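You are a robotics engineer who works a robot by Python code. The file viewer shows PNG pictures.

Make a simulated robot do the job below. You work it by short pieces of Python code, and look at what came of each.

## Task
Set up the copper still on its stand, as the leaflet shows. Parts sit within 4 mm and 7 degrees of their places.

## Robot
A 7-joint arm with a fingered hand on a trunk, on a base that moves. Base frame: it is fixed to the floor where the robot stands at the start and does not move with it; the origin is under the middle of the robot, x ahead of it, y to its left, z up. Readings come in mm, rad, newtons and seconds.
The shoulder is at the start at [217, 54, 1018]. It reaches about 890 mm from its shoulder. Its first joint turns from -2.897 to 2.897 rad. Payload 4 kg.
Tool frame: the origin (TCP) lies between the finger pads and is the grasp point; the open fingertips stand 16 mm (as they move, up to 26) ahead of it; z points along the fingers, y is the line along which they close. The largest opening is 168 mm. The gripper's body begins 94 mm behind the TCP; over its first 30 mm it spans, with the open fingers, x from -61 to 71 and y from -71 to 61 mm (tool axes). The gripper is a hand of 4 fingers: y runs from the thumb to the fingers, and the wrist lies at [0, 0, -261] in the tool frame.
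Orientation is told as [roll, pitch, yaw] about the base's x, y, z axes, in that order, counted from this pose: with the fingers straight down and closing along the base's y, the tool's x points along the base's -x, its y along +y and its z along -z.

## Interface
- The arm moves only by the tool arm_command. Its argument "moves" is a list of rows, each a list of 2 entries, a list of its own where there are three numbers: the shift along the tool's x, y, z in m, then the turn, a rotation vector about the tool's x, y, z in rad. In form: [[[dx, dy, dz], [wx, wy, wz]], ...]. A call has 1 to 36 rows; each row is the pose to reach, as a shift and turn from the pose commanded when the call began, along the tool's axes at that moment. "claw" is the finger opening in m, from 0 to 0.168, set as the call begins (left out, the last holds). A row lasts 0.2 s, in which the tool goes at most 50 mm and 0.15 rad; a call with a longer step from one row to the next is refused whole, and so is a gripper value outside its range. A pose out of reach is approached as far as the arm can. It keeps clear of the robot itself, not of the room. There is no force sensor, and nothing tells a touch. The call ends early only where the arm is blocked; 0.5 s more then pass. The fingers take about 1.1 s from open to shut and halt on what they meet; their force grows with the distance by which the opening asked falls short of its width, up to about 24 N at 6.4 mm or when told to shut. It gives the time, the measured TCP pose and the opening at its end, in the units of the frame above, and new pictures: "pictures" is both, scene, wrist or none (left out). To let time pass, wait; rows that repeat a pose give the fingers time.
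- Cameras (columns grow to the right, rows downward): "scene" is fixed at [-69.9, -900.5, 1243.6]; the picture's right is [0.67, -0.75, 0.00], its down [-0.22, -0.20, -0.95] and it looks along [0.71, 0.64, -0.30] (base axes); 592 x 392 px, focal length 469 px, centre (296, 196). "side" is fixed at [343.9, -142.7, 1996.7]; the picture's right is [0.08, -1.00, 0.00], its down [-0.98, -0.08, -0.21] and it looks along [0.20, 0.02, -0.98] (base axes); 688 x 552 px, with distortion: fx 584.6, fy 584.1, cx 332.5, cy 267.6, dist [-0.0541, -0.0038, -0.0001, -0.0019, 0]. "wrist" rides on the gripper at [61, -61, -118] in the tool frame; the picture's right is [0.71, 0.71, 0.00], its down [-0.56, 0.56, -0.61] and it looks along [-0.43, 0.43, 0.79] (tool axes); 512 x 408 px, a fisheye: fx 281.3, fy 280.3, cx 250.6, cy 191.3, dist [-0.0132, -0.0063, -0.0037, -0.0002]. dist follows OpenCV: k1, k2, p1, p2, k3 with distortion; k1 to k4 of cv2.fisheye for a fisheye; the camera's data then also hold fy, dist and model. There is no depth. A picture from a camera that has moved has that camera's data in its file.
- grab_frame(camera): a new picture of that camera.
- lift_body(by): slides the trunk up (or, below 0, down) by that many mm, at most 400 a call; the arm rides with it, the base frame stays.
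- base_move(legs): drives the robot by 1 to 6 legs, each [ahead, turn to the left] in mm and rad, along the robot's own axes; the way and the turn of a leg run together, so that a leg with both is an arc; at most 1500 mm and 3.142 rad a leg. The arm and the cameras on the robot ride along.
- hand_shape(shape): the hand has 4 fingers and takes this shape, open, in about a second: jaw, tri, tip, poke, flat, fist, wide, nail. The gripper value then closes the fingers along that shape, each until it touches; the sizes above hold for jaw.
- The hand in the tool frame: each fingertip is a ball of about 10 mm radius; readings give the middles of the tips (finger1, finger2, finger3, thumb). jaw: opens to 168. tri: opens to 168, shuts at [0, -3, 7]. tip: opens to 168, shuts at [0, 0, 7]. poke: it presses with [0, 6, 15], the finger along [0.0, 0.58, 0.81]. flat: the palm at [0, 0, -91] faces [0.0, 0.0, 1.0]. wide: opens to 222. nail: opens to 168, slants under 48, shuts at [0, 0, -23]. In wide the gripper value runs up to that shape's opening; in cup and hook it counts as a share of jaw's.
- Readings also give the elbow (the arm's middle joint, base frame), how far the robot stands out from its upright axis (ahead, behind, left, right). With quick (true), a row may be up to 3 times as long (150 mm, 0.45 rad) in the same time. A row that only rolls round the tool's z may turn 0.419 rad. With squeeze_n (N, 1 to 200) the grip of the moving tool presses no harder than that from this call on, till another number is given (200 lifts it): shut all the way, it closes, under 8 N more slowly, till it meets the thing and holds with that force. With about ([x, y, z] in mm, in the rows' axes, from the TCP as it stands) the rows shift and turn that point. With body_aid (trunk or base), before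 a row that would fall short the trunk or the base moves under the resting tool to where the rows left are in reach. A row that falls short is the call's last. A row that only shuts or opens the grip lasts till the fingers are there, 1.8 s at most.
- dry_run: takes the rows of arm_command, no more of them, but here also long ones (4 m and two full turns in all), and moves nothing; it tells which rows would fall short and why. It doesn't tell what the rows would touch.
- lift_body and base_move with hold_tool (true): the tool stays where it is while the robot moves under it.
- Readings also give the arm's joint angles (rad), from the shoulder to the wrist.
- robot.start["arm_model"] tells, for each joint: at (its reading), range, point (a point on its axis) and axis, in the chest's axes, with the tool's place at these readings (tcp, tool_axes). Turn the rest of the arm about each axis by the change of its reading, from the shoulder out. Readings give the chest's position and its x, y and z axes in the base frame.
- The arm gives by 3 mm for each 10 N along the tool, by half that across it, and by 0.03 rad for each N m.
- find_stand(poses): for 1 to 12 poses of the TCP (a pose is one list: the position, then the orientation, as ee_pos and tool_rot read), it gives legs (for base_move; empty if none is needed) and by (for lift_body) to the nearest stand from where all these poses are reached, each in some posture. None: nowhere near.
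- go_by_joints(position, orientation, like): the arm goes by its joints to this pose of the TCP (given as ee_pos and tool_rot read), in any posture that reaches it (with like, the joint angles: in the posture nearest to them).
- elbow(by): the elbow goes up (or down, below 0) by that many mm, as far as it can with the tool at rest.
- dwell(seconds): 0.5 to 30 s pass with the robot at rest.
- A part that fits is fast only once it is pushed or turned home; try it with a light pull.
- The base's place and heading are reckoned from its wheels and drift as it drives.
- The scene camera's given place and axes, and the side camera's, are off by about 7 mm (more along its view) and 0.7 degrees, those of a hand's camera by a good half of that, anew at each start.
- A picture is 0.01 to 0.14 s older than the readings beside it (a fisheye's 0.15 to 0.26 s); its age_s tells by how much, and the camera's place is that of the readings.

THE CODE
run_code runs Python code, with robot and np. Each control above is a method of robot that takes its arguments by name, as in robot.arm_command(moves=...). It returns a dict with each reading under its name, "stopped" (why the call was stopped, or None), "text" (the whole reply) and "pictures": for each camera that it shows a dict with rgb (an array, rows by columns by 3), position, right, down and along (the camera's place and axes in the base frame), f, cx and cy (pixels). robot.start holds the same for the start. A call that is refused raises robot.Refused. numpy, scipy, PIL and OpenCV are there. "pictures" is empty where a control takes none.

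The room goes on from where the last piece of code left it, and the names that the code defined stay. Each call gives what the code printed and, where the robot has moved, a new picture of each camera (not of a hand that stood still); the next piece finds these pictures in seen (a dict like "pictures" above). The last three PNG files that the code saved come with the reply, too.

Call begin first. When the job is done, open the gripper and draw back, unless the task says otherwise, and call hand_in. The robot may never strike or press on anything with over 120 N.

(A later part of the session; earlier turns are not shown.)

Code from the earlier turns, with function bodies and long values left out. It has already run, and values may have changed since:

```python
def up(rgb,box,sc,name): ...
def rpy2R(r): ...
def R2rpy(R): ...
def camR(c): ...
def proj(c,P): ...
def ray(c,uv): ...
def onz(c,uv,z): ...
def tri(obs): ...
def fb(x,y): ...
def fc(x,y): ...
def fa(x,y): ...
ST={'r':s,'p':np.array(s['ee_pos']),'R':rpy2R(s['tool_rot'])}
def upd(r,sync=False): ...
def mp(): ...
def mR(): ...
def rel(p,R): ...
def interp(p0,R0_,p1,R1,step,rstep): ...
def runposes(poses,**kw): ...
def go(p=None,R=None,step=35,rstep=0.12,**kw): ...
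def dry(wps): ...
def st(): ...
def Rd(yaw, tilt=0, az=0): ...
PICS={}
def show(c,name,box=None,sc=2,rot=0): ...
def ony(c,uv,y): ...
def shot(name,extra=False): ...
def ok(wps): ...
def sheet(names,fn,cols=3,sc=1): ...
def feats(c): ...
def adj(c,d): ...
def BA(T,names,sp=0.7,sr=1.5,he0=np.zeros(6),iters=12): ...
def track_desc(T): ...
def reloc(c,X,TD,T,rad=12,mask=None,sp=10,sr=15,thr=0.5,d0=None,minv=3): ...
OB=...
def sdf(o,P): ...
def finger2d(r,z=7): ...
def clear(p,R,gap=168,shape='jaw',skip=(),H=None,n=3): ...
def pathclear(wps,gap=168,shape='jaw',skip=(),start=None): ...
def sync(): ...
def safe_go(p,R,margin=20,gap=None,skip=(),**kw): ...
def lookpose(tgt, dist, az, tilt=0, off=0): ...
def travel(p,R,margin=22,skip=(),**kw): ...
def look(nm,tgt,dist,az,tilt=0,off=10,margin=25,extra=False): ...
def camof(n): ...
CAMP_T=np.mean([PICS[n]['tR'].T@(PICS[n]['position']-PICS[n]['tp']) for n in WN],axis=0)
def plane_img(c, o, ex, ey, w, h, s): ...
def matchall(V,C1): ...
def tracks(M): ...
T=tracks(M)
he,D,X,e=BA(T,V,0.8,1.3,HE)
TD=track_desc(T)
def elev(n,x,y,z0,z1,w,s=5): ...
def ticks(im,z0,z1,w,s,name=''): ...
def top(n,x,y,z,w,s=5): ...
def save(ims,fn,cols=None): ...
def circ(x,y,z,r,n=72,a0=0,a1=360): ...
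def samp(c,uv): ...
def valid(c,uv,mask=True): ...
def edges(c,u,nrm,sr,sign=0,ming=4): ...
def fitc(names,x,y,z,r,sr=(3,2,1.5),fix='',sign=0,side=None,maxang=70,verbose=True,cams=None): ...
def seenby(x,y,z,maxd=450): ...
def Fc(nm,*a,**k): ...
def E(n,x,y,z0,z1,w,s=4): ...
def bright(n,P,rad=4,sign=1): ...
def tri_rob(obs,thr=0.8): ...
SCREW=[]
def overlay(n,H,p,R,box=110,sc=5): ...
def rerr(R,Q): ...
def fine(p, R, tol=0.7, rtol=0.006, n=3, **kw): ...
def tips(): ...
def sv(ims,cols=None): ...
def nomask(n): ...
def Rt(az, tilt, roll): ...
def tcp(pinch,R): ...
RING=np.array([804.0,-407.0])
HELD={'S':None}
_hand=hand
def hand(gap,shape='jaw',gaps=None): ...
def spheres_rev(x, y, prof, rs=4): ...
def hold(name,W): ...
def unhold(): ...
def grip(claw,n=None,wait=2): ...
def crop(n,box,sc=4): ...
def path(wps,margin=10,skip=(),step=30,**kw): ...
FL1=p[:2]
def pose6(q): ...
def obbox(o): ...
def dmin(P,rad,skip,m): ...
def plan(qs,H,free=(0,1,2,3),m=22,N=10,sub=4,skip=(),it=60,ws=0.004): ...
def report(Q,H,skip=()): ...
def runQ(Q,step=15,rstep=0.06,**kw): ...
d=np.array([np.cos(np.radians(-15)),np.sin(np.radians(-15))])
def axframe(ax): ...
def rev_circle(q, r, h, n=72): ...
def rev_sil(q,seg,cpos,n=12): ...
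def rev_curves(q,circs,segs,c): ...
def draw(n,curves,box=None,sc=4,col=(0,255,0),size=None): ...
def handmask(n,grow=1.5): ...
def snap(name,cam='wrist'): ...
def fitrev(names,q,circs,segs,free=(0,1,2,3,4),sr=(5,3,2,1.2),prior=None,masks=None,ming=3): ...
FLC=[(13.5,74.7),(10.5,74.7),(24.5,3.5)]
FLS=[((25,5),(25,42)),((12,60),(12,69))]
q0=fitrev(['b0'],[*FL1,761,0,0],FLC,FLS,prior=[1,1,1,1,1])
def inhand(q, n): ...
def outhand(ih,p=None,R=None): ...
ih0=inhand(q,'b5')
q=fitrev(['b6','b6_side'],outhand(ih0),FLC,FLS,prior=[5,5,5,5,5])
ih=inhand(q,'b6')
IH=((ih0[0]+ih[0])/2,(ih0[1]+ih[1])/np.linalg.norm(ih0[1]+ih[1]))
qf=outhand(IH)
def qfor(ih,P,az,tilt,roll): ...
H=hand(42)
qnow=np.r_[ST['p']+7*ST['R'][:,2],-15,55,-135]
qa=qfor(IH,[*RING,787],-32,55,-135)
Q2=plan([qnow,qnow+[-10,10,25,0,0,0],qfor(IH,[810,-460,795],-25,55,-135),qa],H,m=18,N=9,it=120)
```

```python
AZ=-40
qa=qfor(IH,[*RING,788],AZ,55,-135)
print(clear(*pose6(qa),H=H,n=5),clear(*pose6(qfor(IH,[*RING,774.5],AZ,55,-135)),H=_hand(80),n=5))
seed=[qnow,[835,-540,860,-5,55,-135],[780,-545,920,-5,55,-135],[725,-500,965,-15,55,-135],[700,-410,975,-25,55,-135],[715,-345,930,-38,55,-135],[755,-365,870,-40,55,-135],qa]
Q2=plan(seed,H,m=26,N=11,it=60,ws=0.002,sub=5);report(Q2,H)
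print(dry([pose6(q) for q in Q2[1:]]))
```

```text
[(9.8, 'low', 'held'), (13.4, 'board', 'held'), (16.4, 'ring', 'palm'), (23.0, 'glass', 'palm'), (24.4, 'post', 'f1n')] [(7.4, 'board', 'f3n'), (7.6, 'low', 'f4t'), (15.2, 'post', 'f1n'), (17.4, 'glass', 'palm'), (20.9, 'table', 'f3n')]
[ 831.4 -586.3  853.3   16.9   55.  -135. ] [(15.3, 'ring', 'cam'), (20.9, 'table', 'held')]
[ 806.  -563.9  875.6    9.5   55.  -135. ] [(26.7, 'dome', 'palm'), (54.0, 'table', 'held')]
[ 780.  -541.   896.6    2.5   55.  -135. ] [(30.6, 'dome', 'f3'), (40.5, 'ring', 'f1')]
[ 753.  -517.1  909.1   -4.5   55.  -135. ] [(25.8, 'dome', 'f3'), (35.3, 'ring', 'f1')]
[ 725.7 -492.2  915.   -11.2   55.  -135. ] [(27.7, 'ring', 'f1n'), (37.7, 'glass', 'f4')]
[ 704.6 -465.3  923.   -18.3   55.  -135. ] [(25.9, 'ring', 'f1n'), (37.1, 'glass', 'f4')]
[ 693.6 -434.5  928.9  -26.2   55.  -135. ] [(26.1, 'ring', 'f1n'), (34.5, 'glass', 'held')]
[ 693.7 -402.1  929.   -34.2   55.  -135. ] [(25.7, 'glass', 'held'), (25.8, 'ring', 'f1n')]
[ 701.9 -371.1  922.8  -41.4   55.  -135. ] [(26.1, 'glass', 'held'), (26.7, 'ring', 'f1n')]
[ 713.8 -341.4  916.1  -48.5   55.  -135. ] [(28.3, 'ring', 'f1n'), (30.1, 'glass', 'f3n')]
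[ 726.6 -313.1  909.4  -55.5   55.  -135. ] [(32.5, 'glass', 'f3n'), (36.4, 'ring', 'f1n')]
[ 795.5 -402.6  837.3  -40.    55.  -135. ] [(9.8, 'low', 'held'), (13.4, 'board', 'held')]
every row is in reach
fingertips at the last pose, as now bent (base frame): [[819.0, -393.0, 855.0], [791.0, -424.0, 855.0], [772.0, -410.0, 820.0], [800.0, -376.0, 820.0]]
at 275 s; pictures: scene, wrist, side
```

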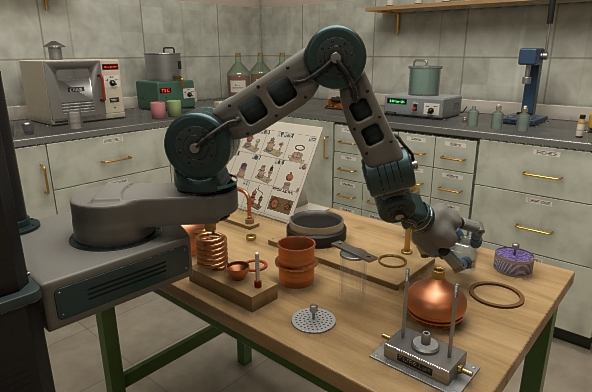

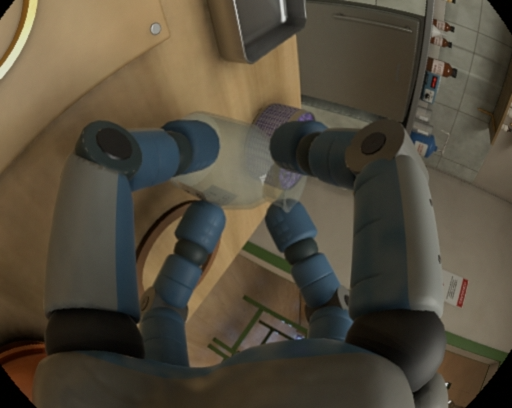

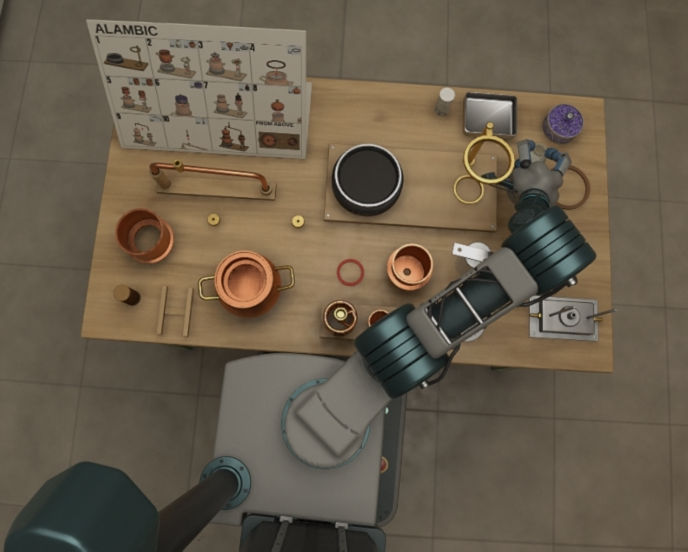

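```python
runQ(Q2[1:4],step=10,rstep=0.04);print(fine(*pose6(Q2[3]),tol=2,n=1))
runQ(Q2[4:9],step=12,rstep=0.04);print(fine(*pose6(Q2[8]),tol=2,n=1));st()
runQ(Q2[9:12],step=12,rstep=0.04);print(fine(*pose6(Q2[11]),tol=1.5,n=1))
qm=Q2[11]*0.3+Q2[12]*0.7
runQ([qm],step=8,rstep=0.04);print(fine(*pose6(qm),n=2));shot('b7',True);st()
print(outhand(IH));q=fitrev(['b7'],outhand(IH),FLC,FLS,prior=[2,2,2,3,3])
LOW=[circ(*RING,781.2,33.1),circ(*RING,781.2,29.2)]
sv([draw('b7',rev_curves(q,FLC,FLS,camof('b7'))+LOW,sc=None),draw('b7_scene',rev_curves(q,FLC,FLS,camof('b7_scene'))+LOW,sc=None)])
```

```text
(array([-0.8, -0.7, -0.7]), array([1.4, 5.4, 2.4]))
(array([-0.1,  1.1, -0.7]), array([-2.2,  5.8,  0.7]))
t 285.5 p [689.1, -400.0, 933.8] rot [0.791, 0.624, -2.689] gap 46.3 cmd-meas [-0.1  1.1 -0.7] q [1.74, -2.037, 0.384, 2.443, 0.728, -0.337, 1.67] base [232.6, -136.0, -0.023] trunk [-580.0, 10.0] elbow [383.4, -261.7, 1326.0]
(array([ 1.3, -0.3, -0. ]), array([-2. ,  2.1,  4.6]))
(array([ 0.1,  0.5, -2. ]), array([ 1.1, -4.7, -4.3]))
t 292.8 p [770.7, -372.3, 865.0] rot [0.79, 0.613, -2.867] gap 46.3 cmd-meas [ 0.   0.6 -2.1] q [1.353, -1.815, 0.766, 2.152, 0.887, -0.147, 1.962] base [232.6, -136.0, -0.023] trunk [-580.0, 10.0] elbow [511.4, -209.2, 1255.8]
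[ 782.7 -381.4  811.6   -1.2    1.3]
pose [ 785.9 -383.2  809.7   -2.7   -3.6] n 60 med 0.29
at 293 s; pictures: scene, wrist, side, p11.png
```

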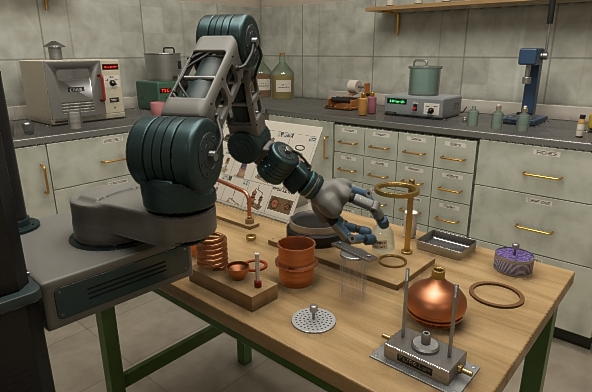

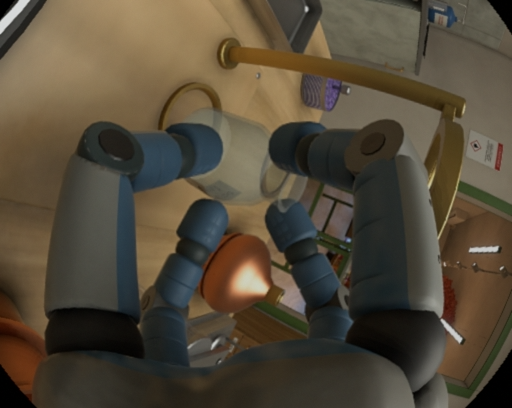

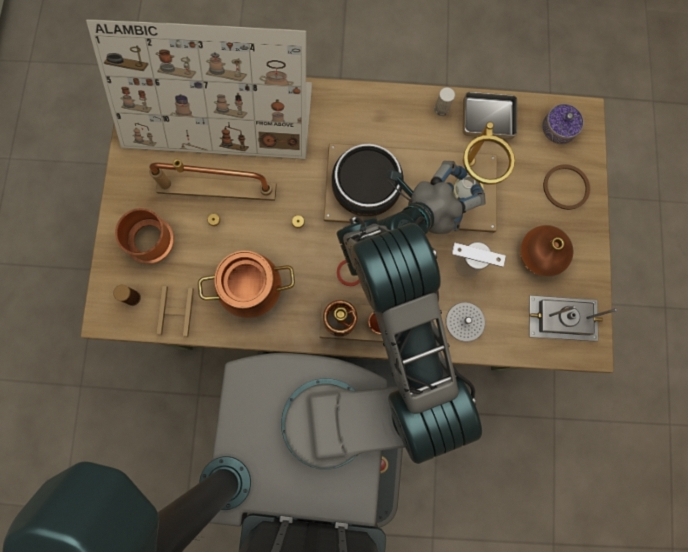

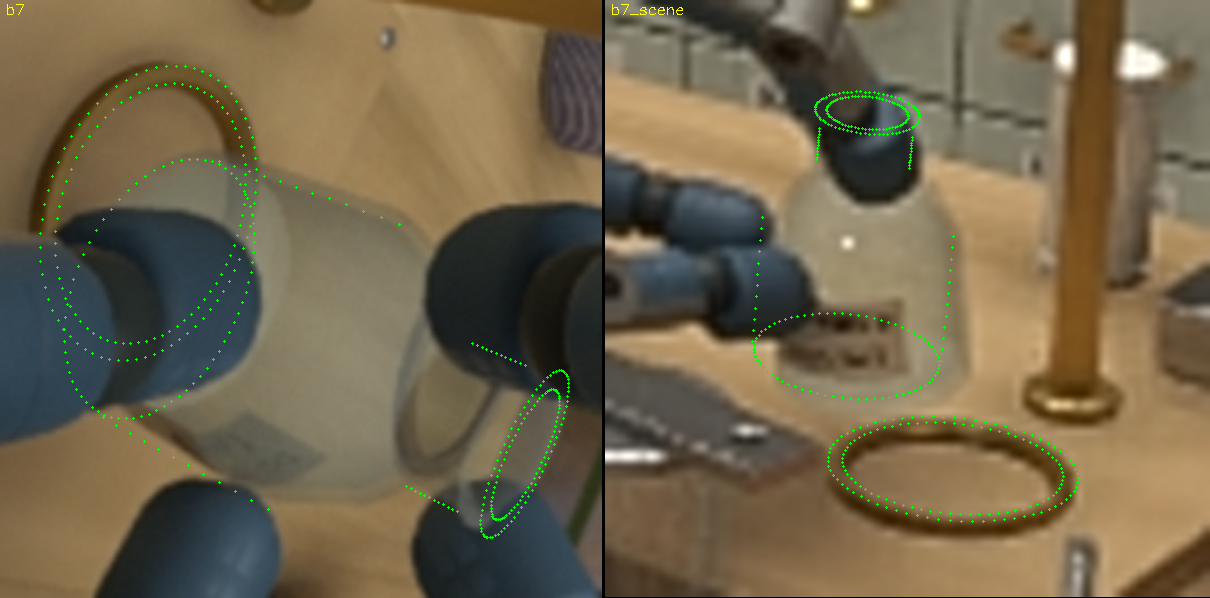

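```python
q=outhand(IH)
sv([crop('b6',(150,90,330,230),4.5),crop('b7',(150,90,330,230),4.5)]+[draw(n,rev_curves(q,FLC,FLS,camof(n)),sc=None) for n in('b7_scene','b7_side')],2)
print(tips(),PICS['b6']['tips'])
```

```text
[[ 29.3  -0.7   5.1]
 [  0.1  29.    5. ]
 [-27.7   0.1   4.9]
 [  0.  -29.2   5.3]] [[ 30.1   0.    5.5]
 [  0.1  29.    5. ]
 [-31.1   0.2   5.9]
 [  0.1 -31.4   5.4]]
at 293 s; pictures: p12.png
```

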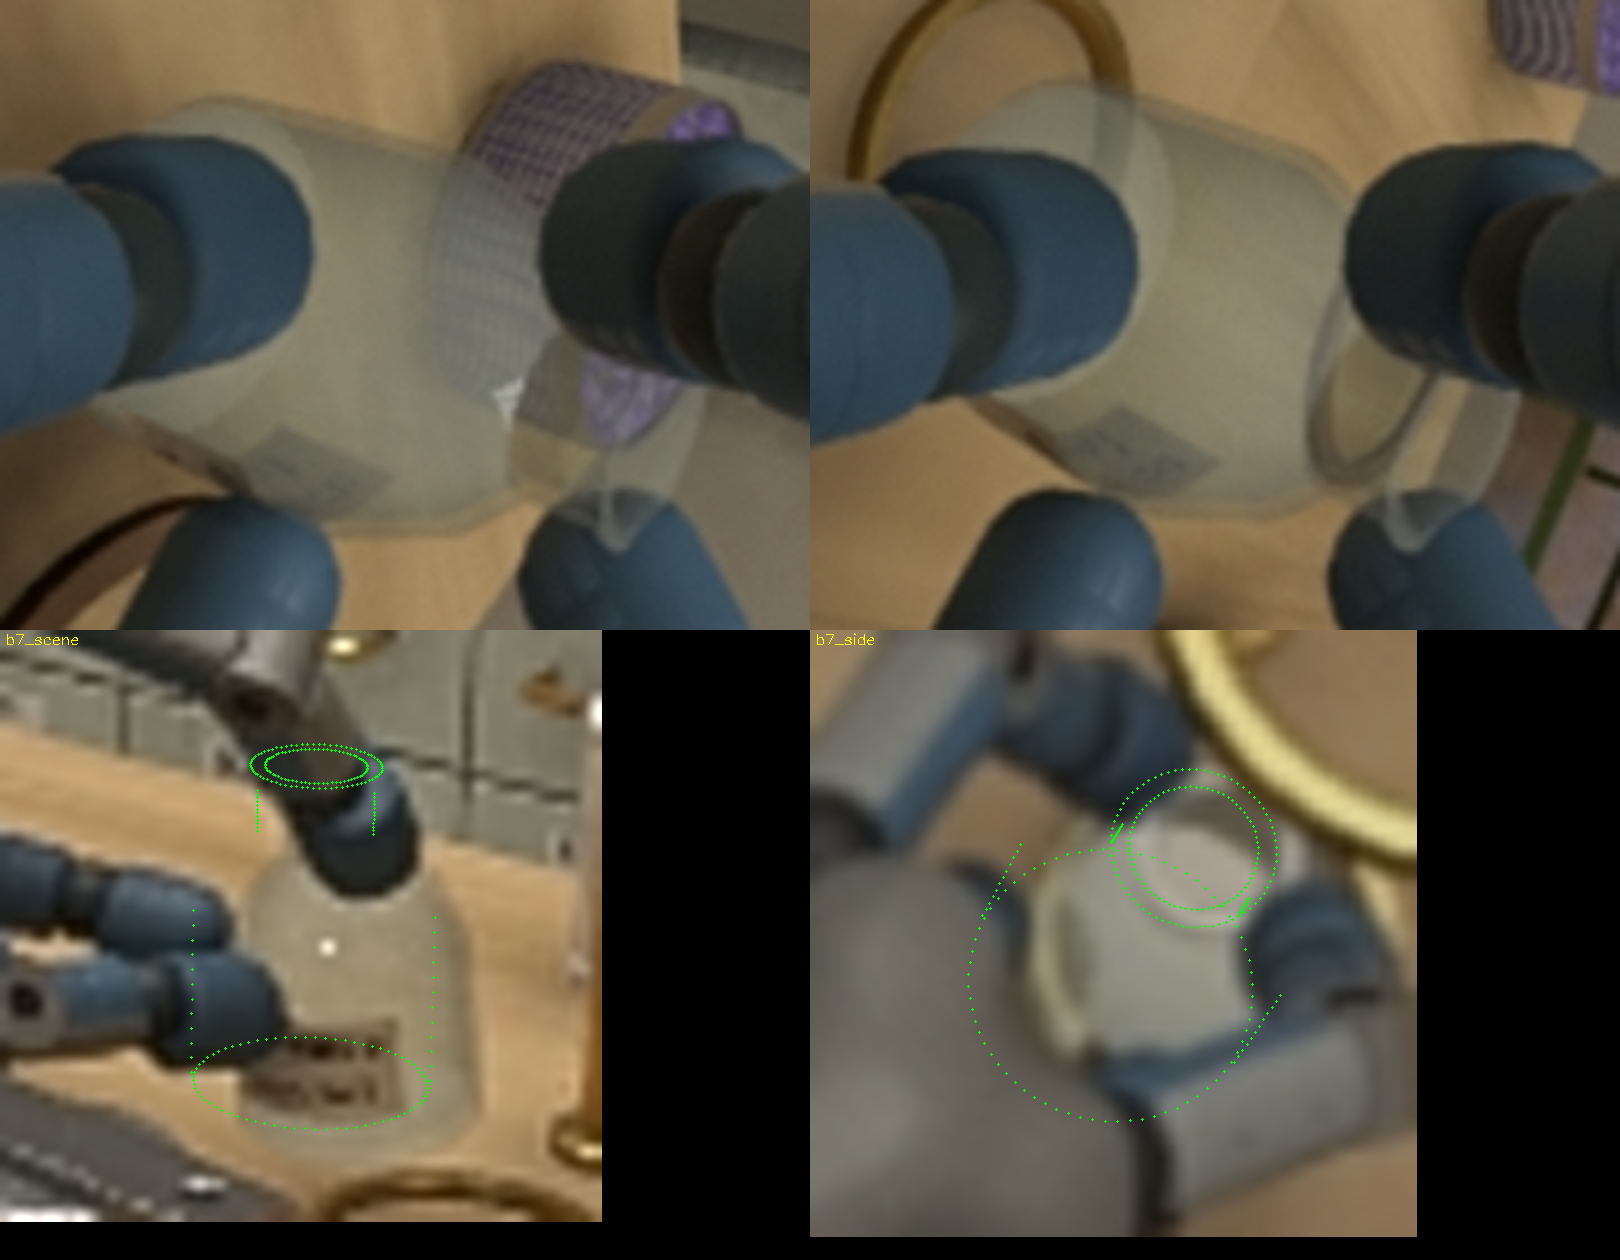

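```python
def hand_now(n):
    raw=PICS[n];return _hand(0,raw['shape'],[2*(np.hypot(*t[:2])-9.5) for t in raw['tips']])
c=PICS['b7']
sv([overlay('b7_scene',hand_now('b7'),c['tp'],c['tR'],100,8),overlay('b7_side',hand_now('b7'),c['tp'],c['tR'],100,8)])
for n in('b5','b6','b7'):
    try:
        dd,mm,e=reloc(camof(n),X,TD,T,8,mask=handmask(n),sp=4,sr=10,minv=2);print(n,'world dp',camR(camof(n)).T@dd[:3],'dr',camR(camof(n)).T@dd[3:],len(mm),np.median(e))
    except Exception as ex: print(n,ex)
print(c['tp']+c['tR']@CAMP_T-c['position'])
SC=[np.array([p_]) for p_ in SCREW]
sv([draw('b7',LOW+SC+[circ(*RING,954,48),circ(*RING,954,42.2),circ(835.9,-632.5,765.5,53),circ(675.3,-575.5,860,12)],box=[100,0,512,330],sc=3.5)])
```

```text
b5 world dp [-1.8 -2.3 -1.5] dr [ 1.1  0.  -0.7] 17 0.677974156085024
b6 world dp [-8.7 -3.4 -1.2] dr [13.2 -9.4  3.7] 21 0.580374313754738
b7 world dp [-0.3 -0.8 -1.5] dr [-0.5  1.1 -0.8] 18 0.6564301764652131
[0.8 0.7 0.4]
at 293 s; pictures: p13.png, p14.png
```

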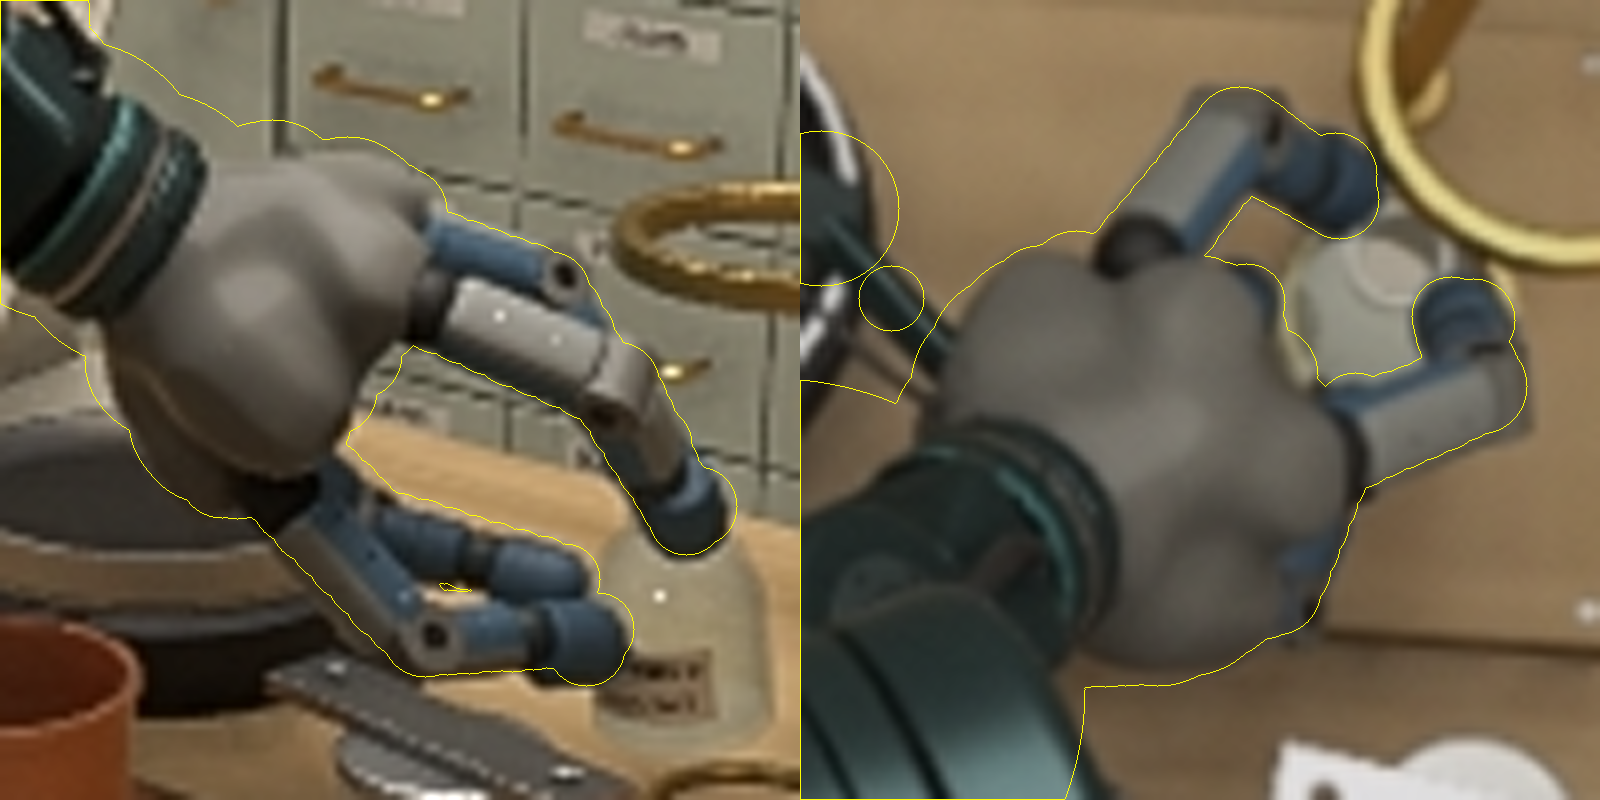

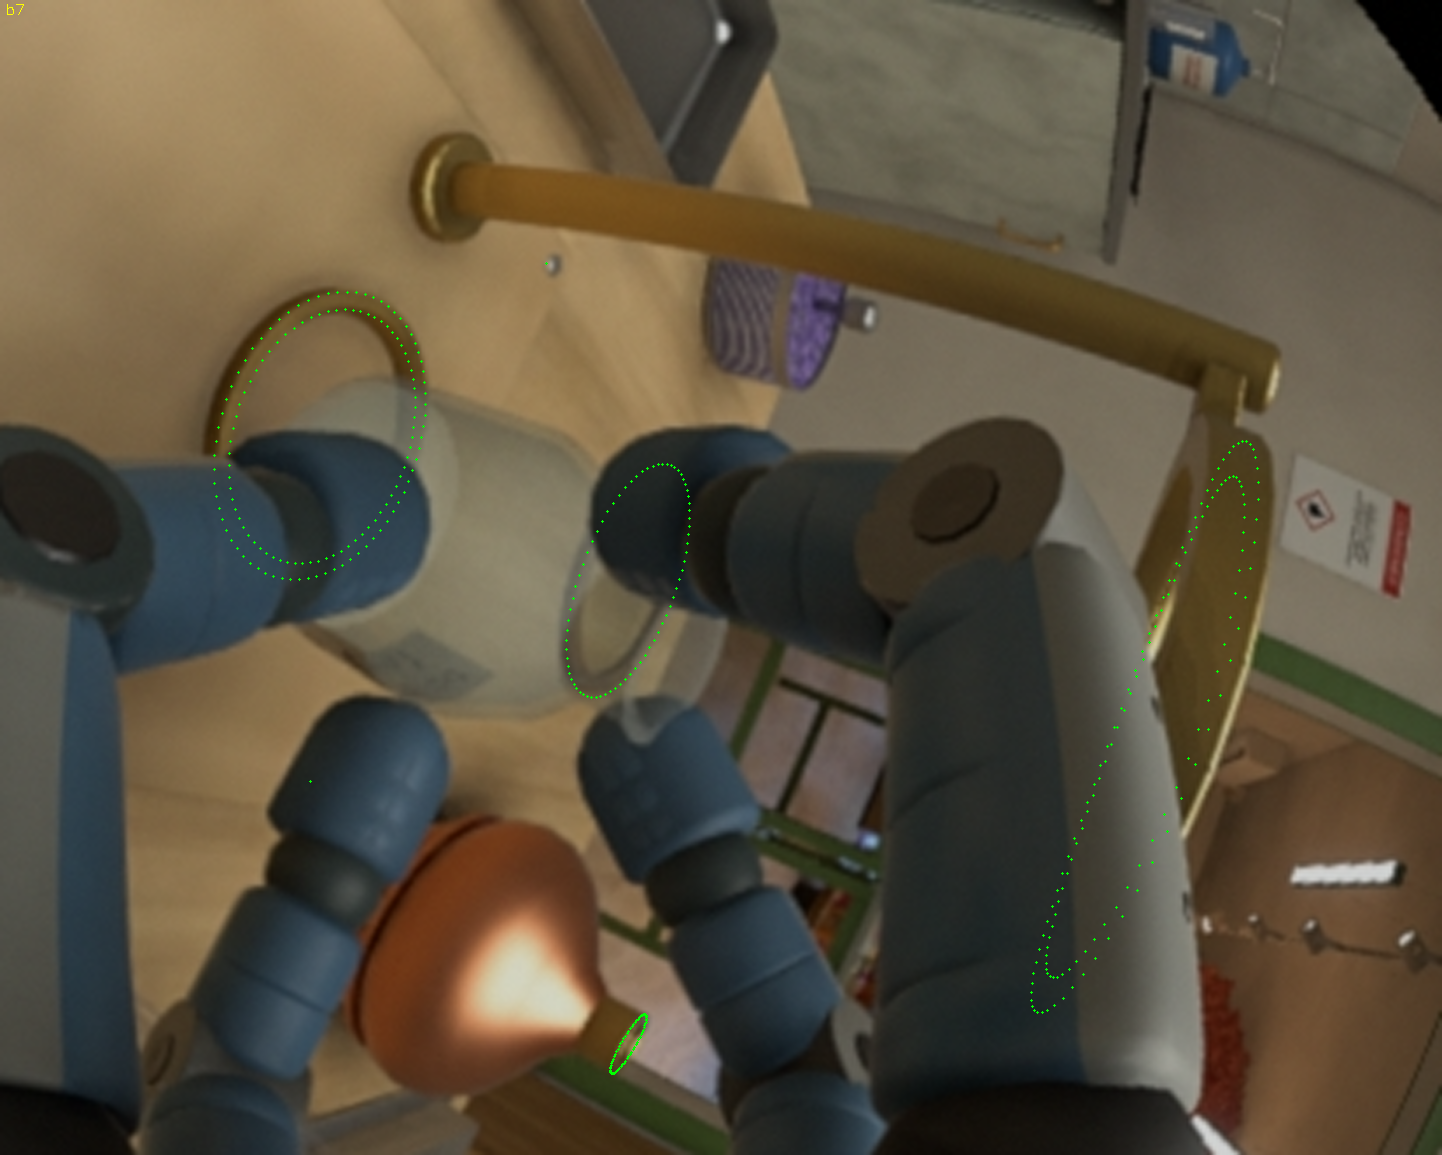

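```python
FLC=[(13.5,74.7),(10.5,74.7),(24.5,3.5)];FLS=[((25,5),(25,42)),((12,60),(12,69)),((22.5,49),(17,56))]
def fitflask(n,q,**k):
    ns=[n,n+'_scene',n+'_side']
    return fitrev(ns,q,FLC,FLS,masks={m:handmask(m,-2.5) for m in ns},sr=(3,2,1.5,1.2),**k)
q=outhand(IH)+[7,-7.5,-1,-2,2.5]
q=fitflask('b7',q,prior=[4,4,4,4,4]);print(inhand(q,'b7'),IH)
sv([draw(n,rev_curves(q,FLC,FLS,camof(n)),sc=None) for n in('b7','b7_scene','b7_side')])
```

```text
pose [ 789.5 -389.2  810.4   -4.7    4.2] n 474 med 0.51
(array([-20.4, -22.2,  52.1]), array([ 0.5,  0.5, -0.7])) (array([-23.3, -26.2,  43. ]), array([ 0.6,  0.6, -0.6]))
at 293 s; pictures: p15.png
```

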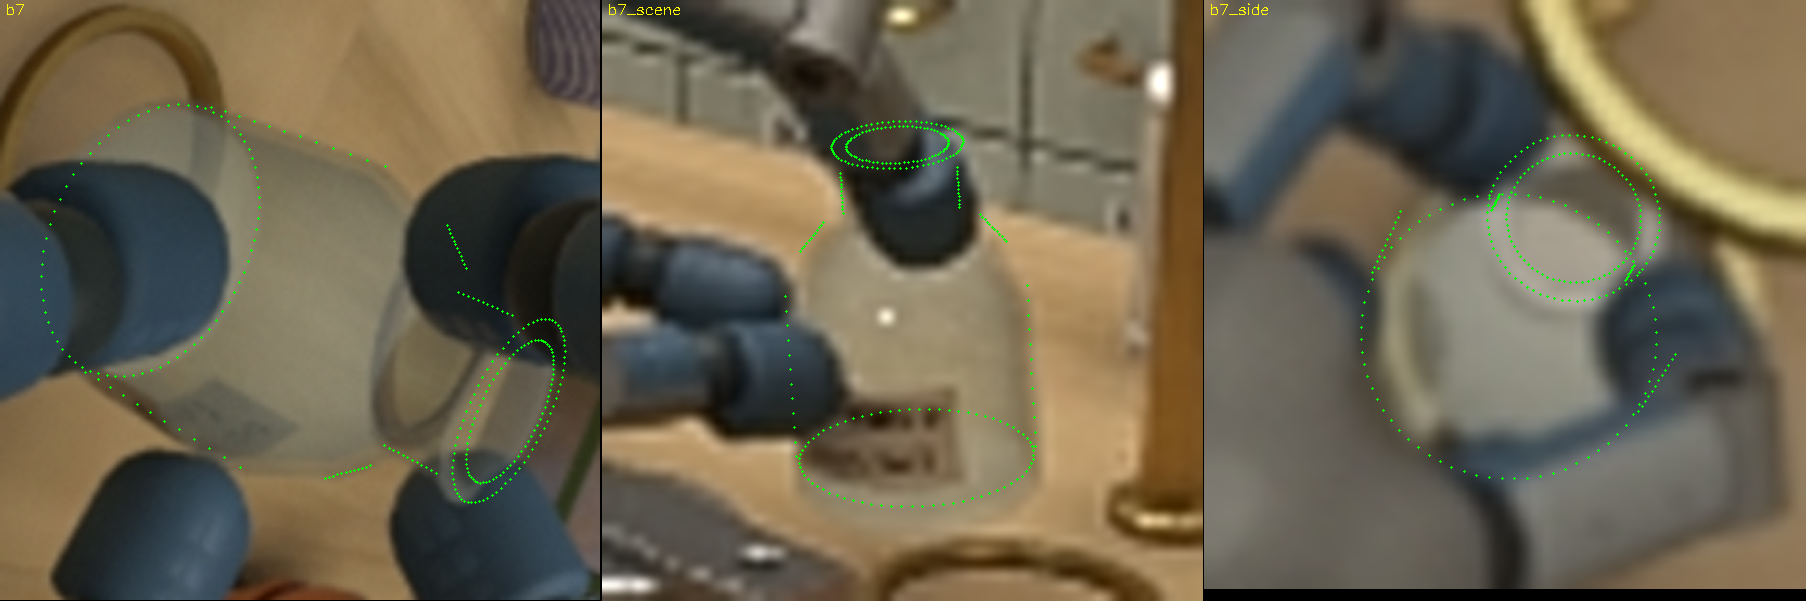

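```python
q[2]-=2;IH=inhand(q,'b7')
def sethold(ih,prof):
    e1,e2,ax=axframe(ih[1]);S=[]
    for x,y,z,r in spheres_rev(0,0,prof): S.append([*(ih[0]+x*e1+y*e2+z*ax),r])
    HELD['S']=np.array(S)
sethold(IH,[(25,4),(25,15),(25,28),(25,40),(20,50),(13.5,71)]);H=hand(40)
qa=qfor(IH,[*RING,788],-40,52,-135);print(outhand(IH,*pose6(qa)))
qn=np.r_[ST['p']+7*ST['R'][:,2],qm[3:]];report(np.array([qn,qa]),H);print(clear(*pose6(qa),H=H,n=5))
runQ([qa],step=6,rstep=0.02);print(fine(*pose6(qa),n=2));shot('b8',True)
print(outhand(IH));q=fitflask('b8',outhand(IH),prior=[3,3,3,3,3]);print(tips())
sv([draw(n,rev_curves(q,FLC,FLS,camof(n))+LOW,sc=None) for n in('b8','b8_scene','b8_side')]+[draw(n,[LOW[0][:1],LOW[0][36:37],np.array([[*RING,860.]])],sc=None,size=sz) for n,sz in(('b8',170),('b8_scene',60),('b8_side',60))],3)
```

```text
[ 804.  -407.   788.    -3.     1.8]
[ 790.2 -397.1  841.4  -40.    52.  -135. ] [(8.8, 'low', 'held'), (12.2, 'board', 'held')]
[(8.8, 'low', 'held'), (12.2, 'board', 'held'), (17.1, 'ring', 'palm'), (25.7, 'table', 'held'), (26.8, 'glass', 'f3')]
(array([ 1.8,  0.4, -0.9]), array([ 0.5, -3. ,  0.9]))
[ 802.2 -407.6  788.7   -2.8    1.8]
pose [ 802.  -408.2  787.6   -3.3    1.8] n 480 med 0.51
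[[ 29.3  -0.7   5.1]
 [  0.1  29.    5. ]
 [-27.7   0.1   4.9]
 [  0.  -29.2   5.3]]
at 297 s; pictures: scene, wrist, side, p16.png
```

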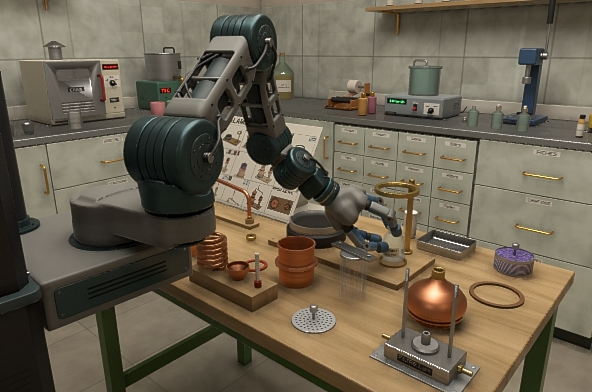

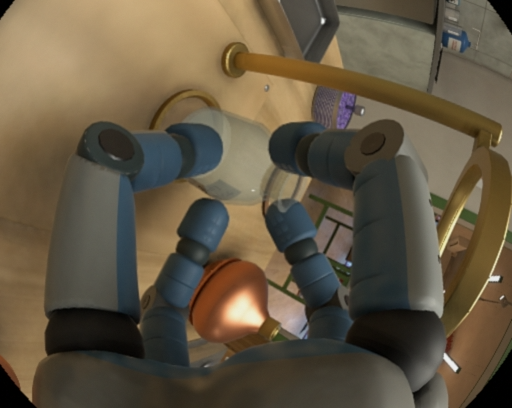

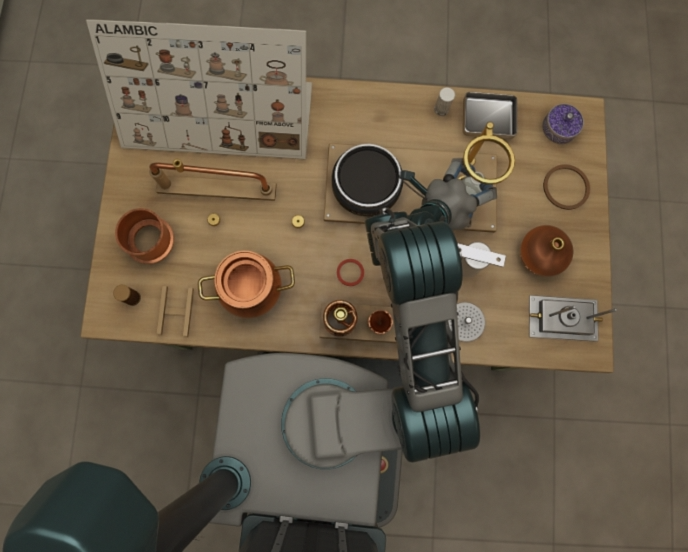

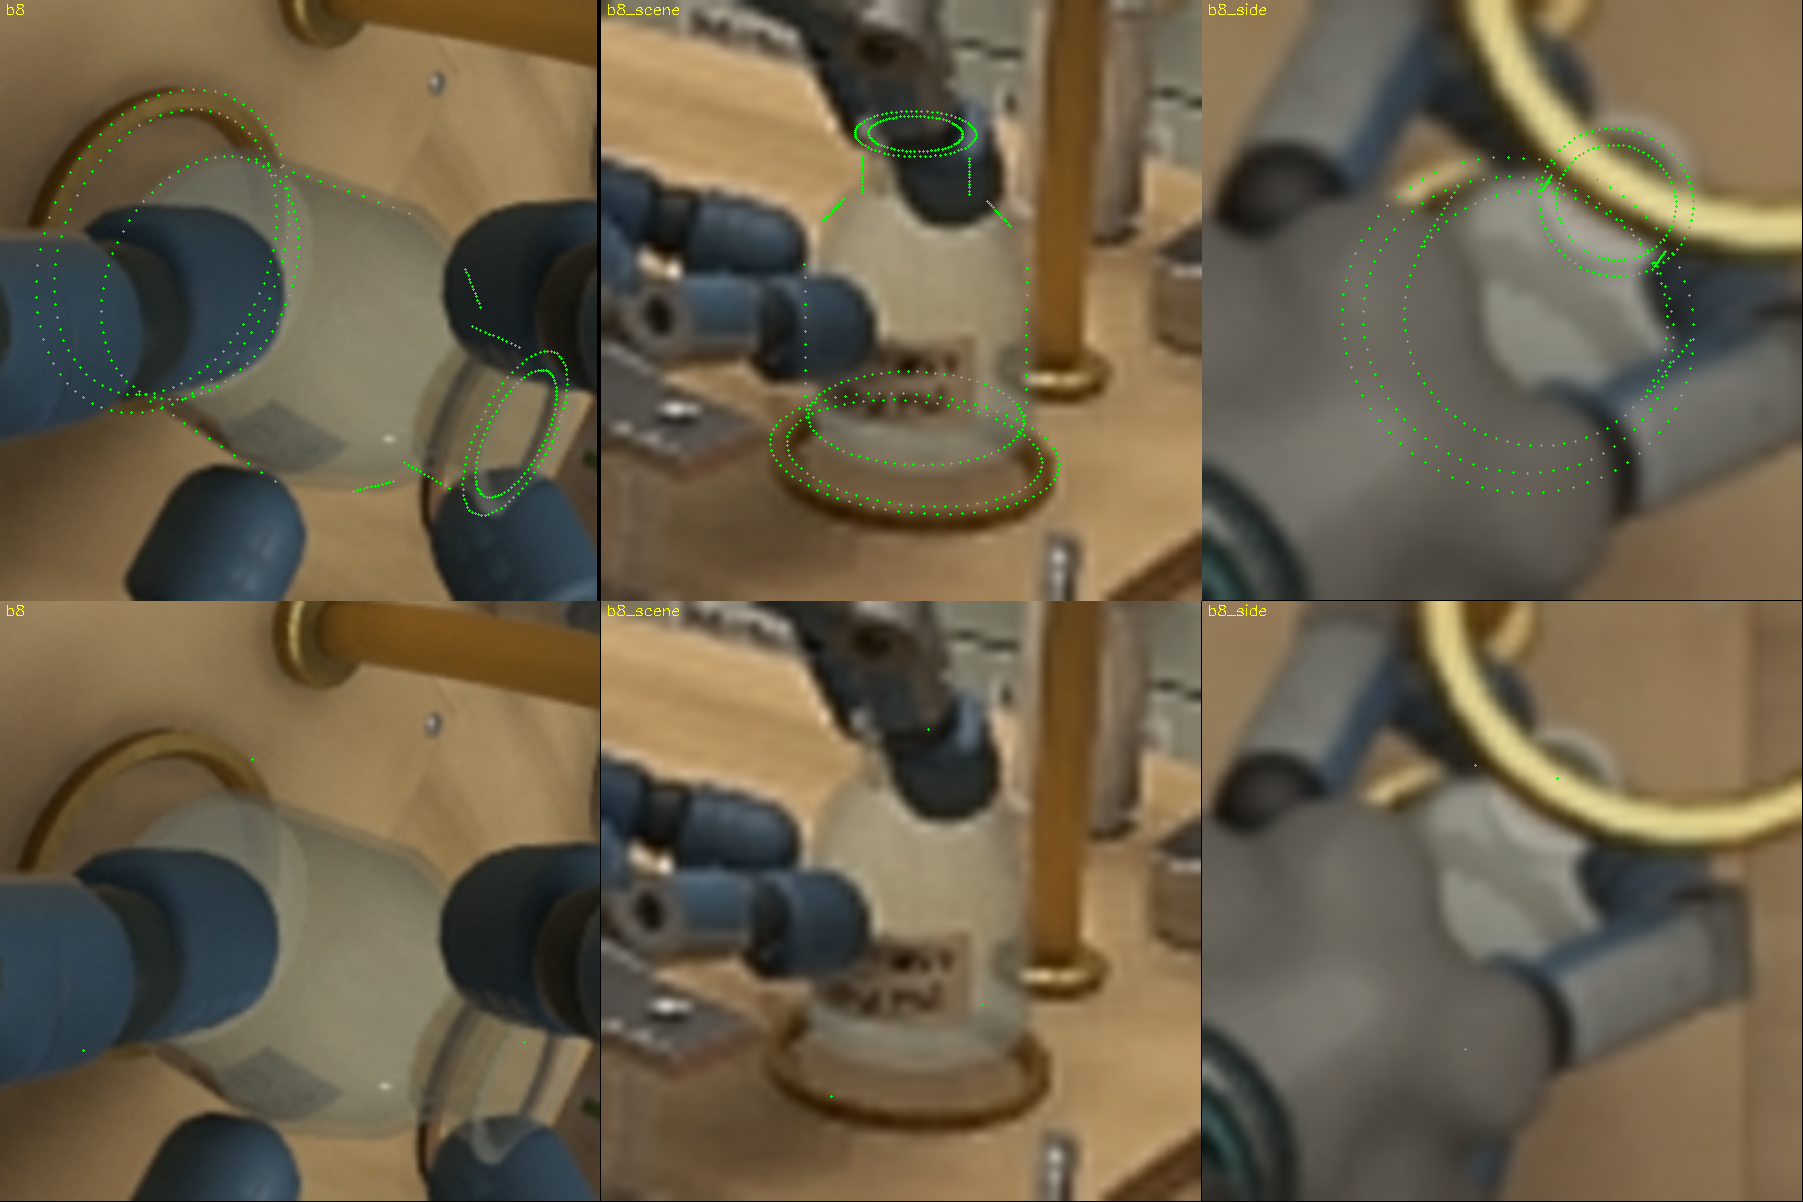

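```python
p0=mp()+[0.5,1.7,0];R=ST['R']
go(p0+[0,0,-3],step=3);print(fine(p0+[0,0,-3],R,n=1))
for dz in(-7,-10,-12.5):
    go(p0+[0,0,dz],step=2);print(dz,mp()-p0,tips()[:,2])
shot('b9',True)
print(outhand(IH));q=fitflask('b9',outhand(IH),prior=[3,3,3,3,3]);print(tips())
sv([draw(n,[LOW[0][:1],LOW[0][36:37],np.array([[*RING,850.]])],sc=None,size=sz) for n,sz in(('b9',170),('b9_scene',60),('b9_side',60))],3)
```

```text
(array([ 1.4, -0.7,  0.1]), array([ 0.5, -3. ,  0.9]))
-7 [-1.9 -0.4 -6.5] [5.1 5.  4.9 5.3]
-10 [ -1.1  -0.1 -10.7] [5.1 5.  4.9 5.3]
-12.5 [ -1.3  -0.5 -12.2] [5.1 5.  4.9 5.3]
[ 801.7 -405.9  776.5   -3.2    1.5]
pose [ 800.4 -404.8  777.6   -2.3    1.1] n 452 med 0.42
[[ 29.3  -0.7   5.1]
 [  0.1  29.    5. ]
 [-27.7   0.1   4.9]
 [  0.  -29.2   5.3]]
at 303 s; pictures: scene, wrist, side, p17.png
```

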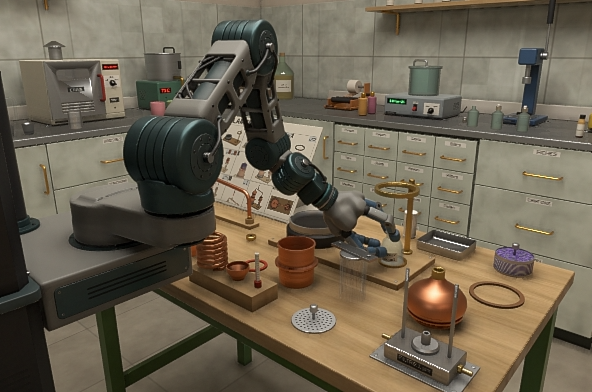

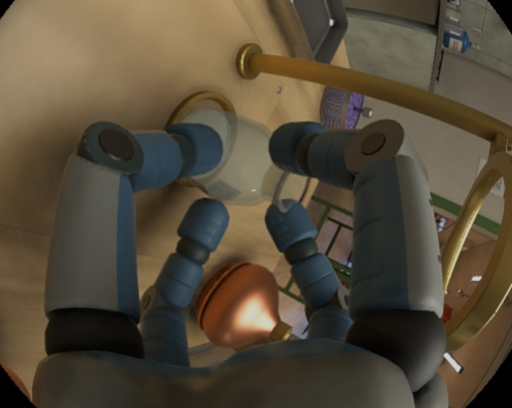

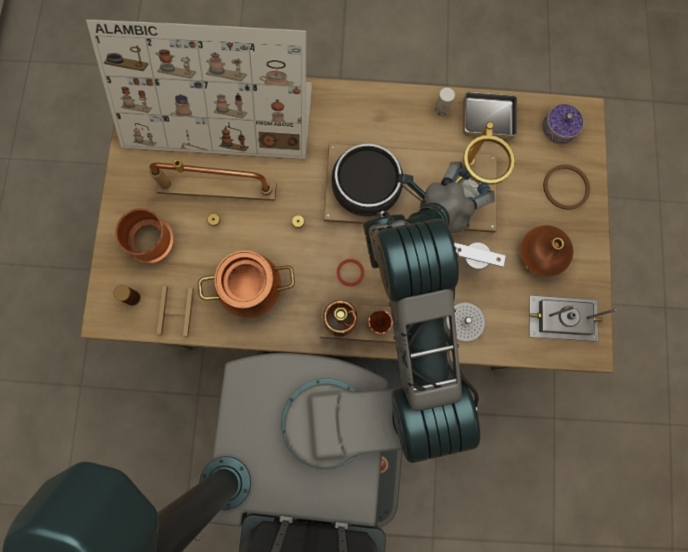

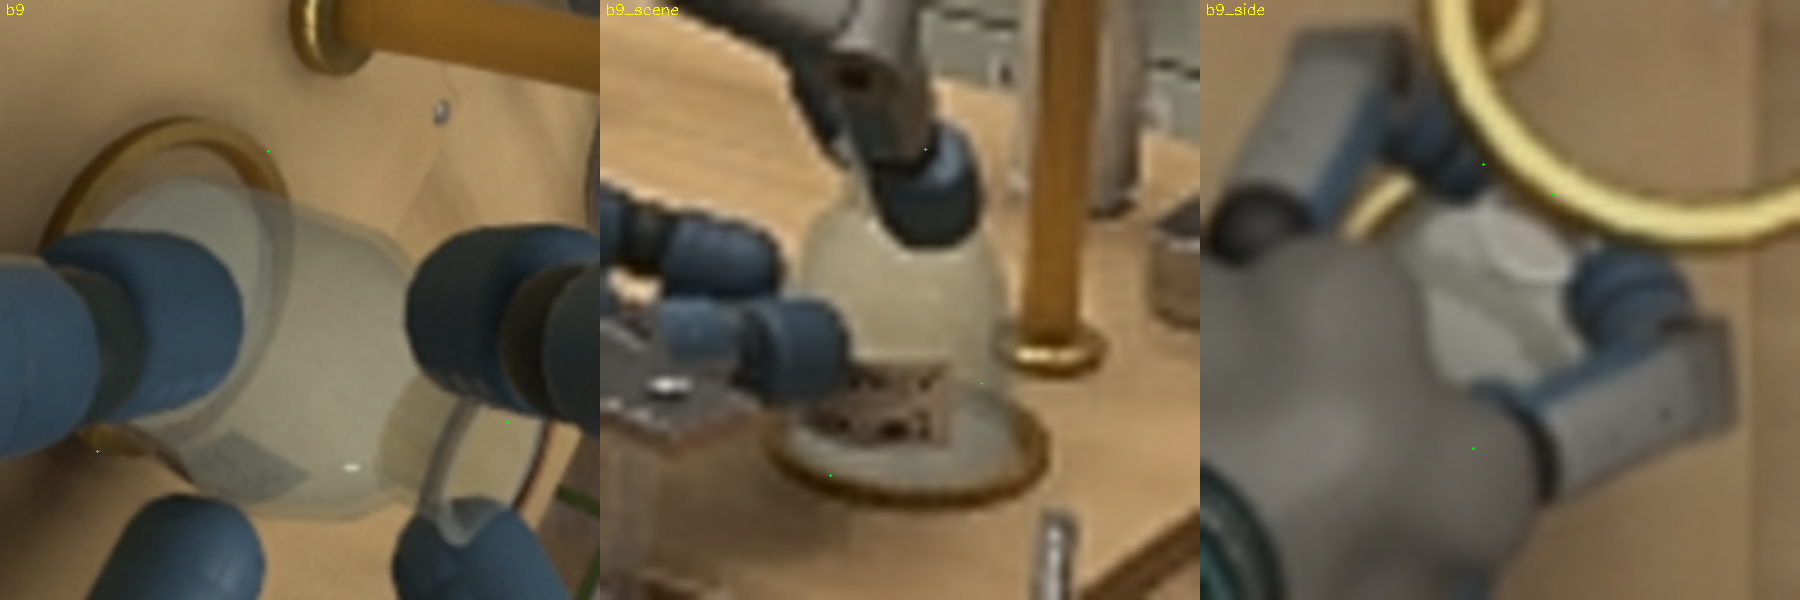

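```python
p1=mp()+[2,-1.3,0]
go(ST['p']+[2,-1.3,0],step=1.5);print(mp()-p1)
go(ST['p']+[0,0,-2],step=1.5);print(mp()-p1,tips())
grip(0.056,None,2);grip(0.082,None,2);unhold();sync()
OB['flask']=[('cyl',*RING,25,774.5,825),('cyl',*RING,13.6,774.5,849.5)]
shot('c0',True)
qn=np.r_[ST['p']+7*ST['R'][:,2],-40,52,-135]
Q3=np.array([qn,qn+[-30,28,22,-3,0,0],[735,-325,900,-52,52,-135],[715,-300,960,-52,52,-135]]);report(Q3,hand(82))
q=fitflask('c0',[*RING,774.5,0,0],prior=[3,3,1,1,1])
sv([draw(n,[LOW[0][:1],LOW[0][36:37],np.array([[*RING,849.]])],sc=None,size=sz) for n,sz in(('c0',170),('c0_scene',60),('c0_side',60))],3)
```

```text
[0.2 1.3 0.2]
[ 1.1  1.  -1.1] [[ 29.6   0.    5. ]
 [  0.1  29.    5. ]
 [-27.   -0.3   5.1]
 [  0.  -29.2   5.3]]
gap 55.5 tips [[37.6, -0.2, 6.6], [0.1, 37.8, 5.8], [-37.8, -0.4, 5.7], [-0.1, -37.4, 7.3]] p [ 784.7 -392.7  830.8]
gap 81.1 tips [[49.8, 0.2, 6.8], [-0.6, 51.2, 6.7], [-51.0, 0.1, 6.8], [-0.1, -50.3, 7.1]] p [ 784.7 -392.7  830.8]
[ 758.9 -368.2  848.5  -43.    52.  -135. ] [(8.0, 'glass', 'f3'), (26.2, 'cond', 'palm')]
[ 735. -325.  900.  -52.   52. -135.] [(8.0, 'glass', 'f3'), (26.2, 'cond', 'palm')]
[ 715. -300.  960.  -52.   52. -135.] [(28.5, 'cond', 'f3'), (33.7, 'glass', 'f3n')]
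pose [ 803.8 -407.3  774.5   -0.3    1.1] n 588 med 0.49
at 309 s; pictures: scene, wrist, side, p18.png
```

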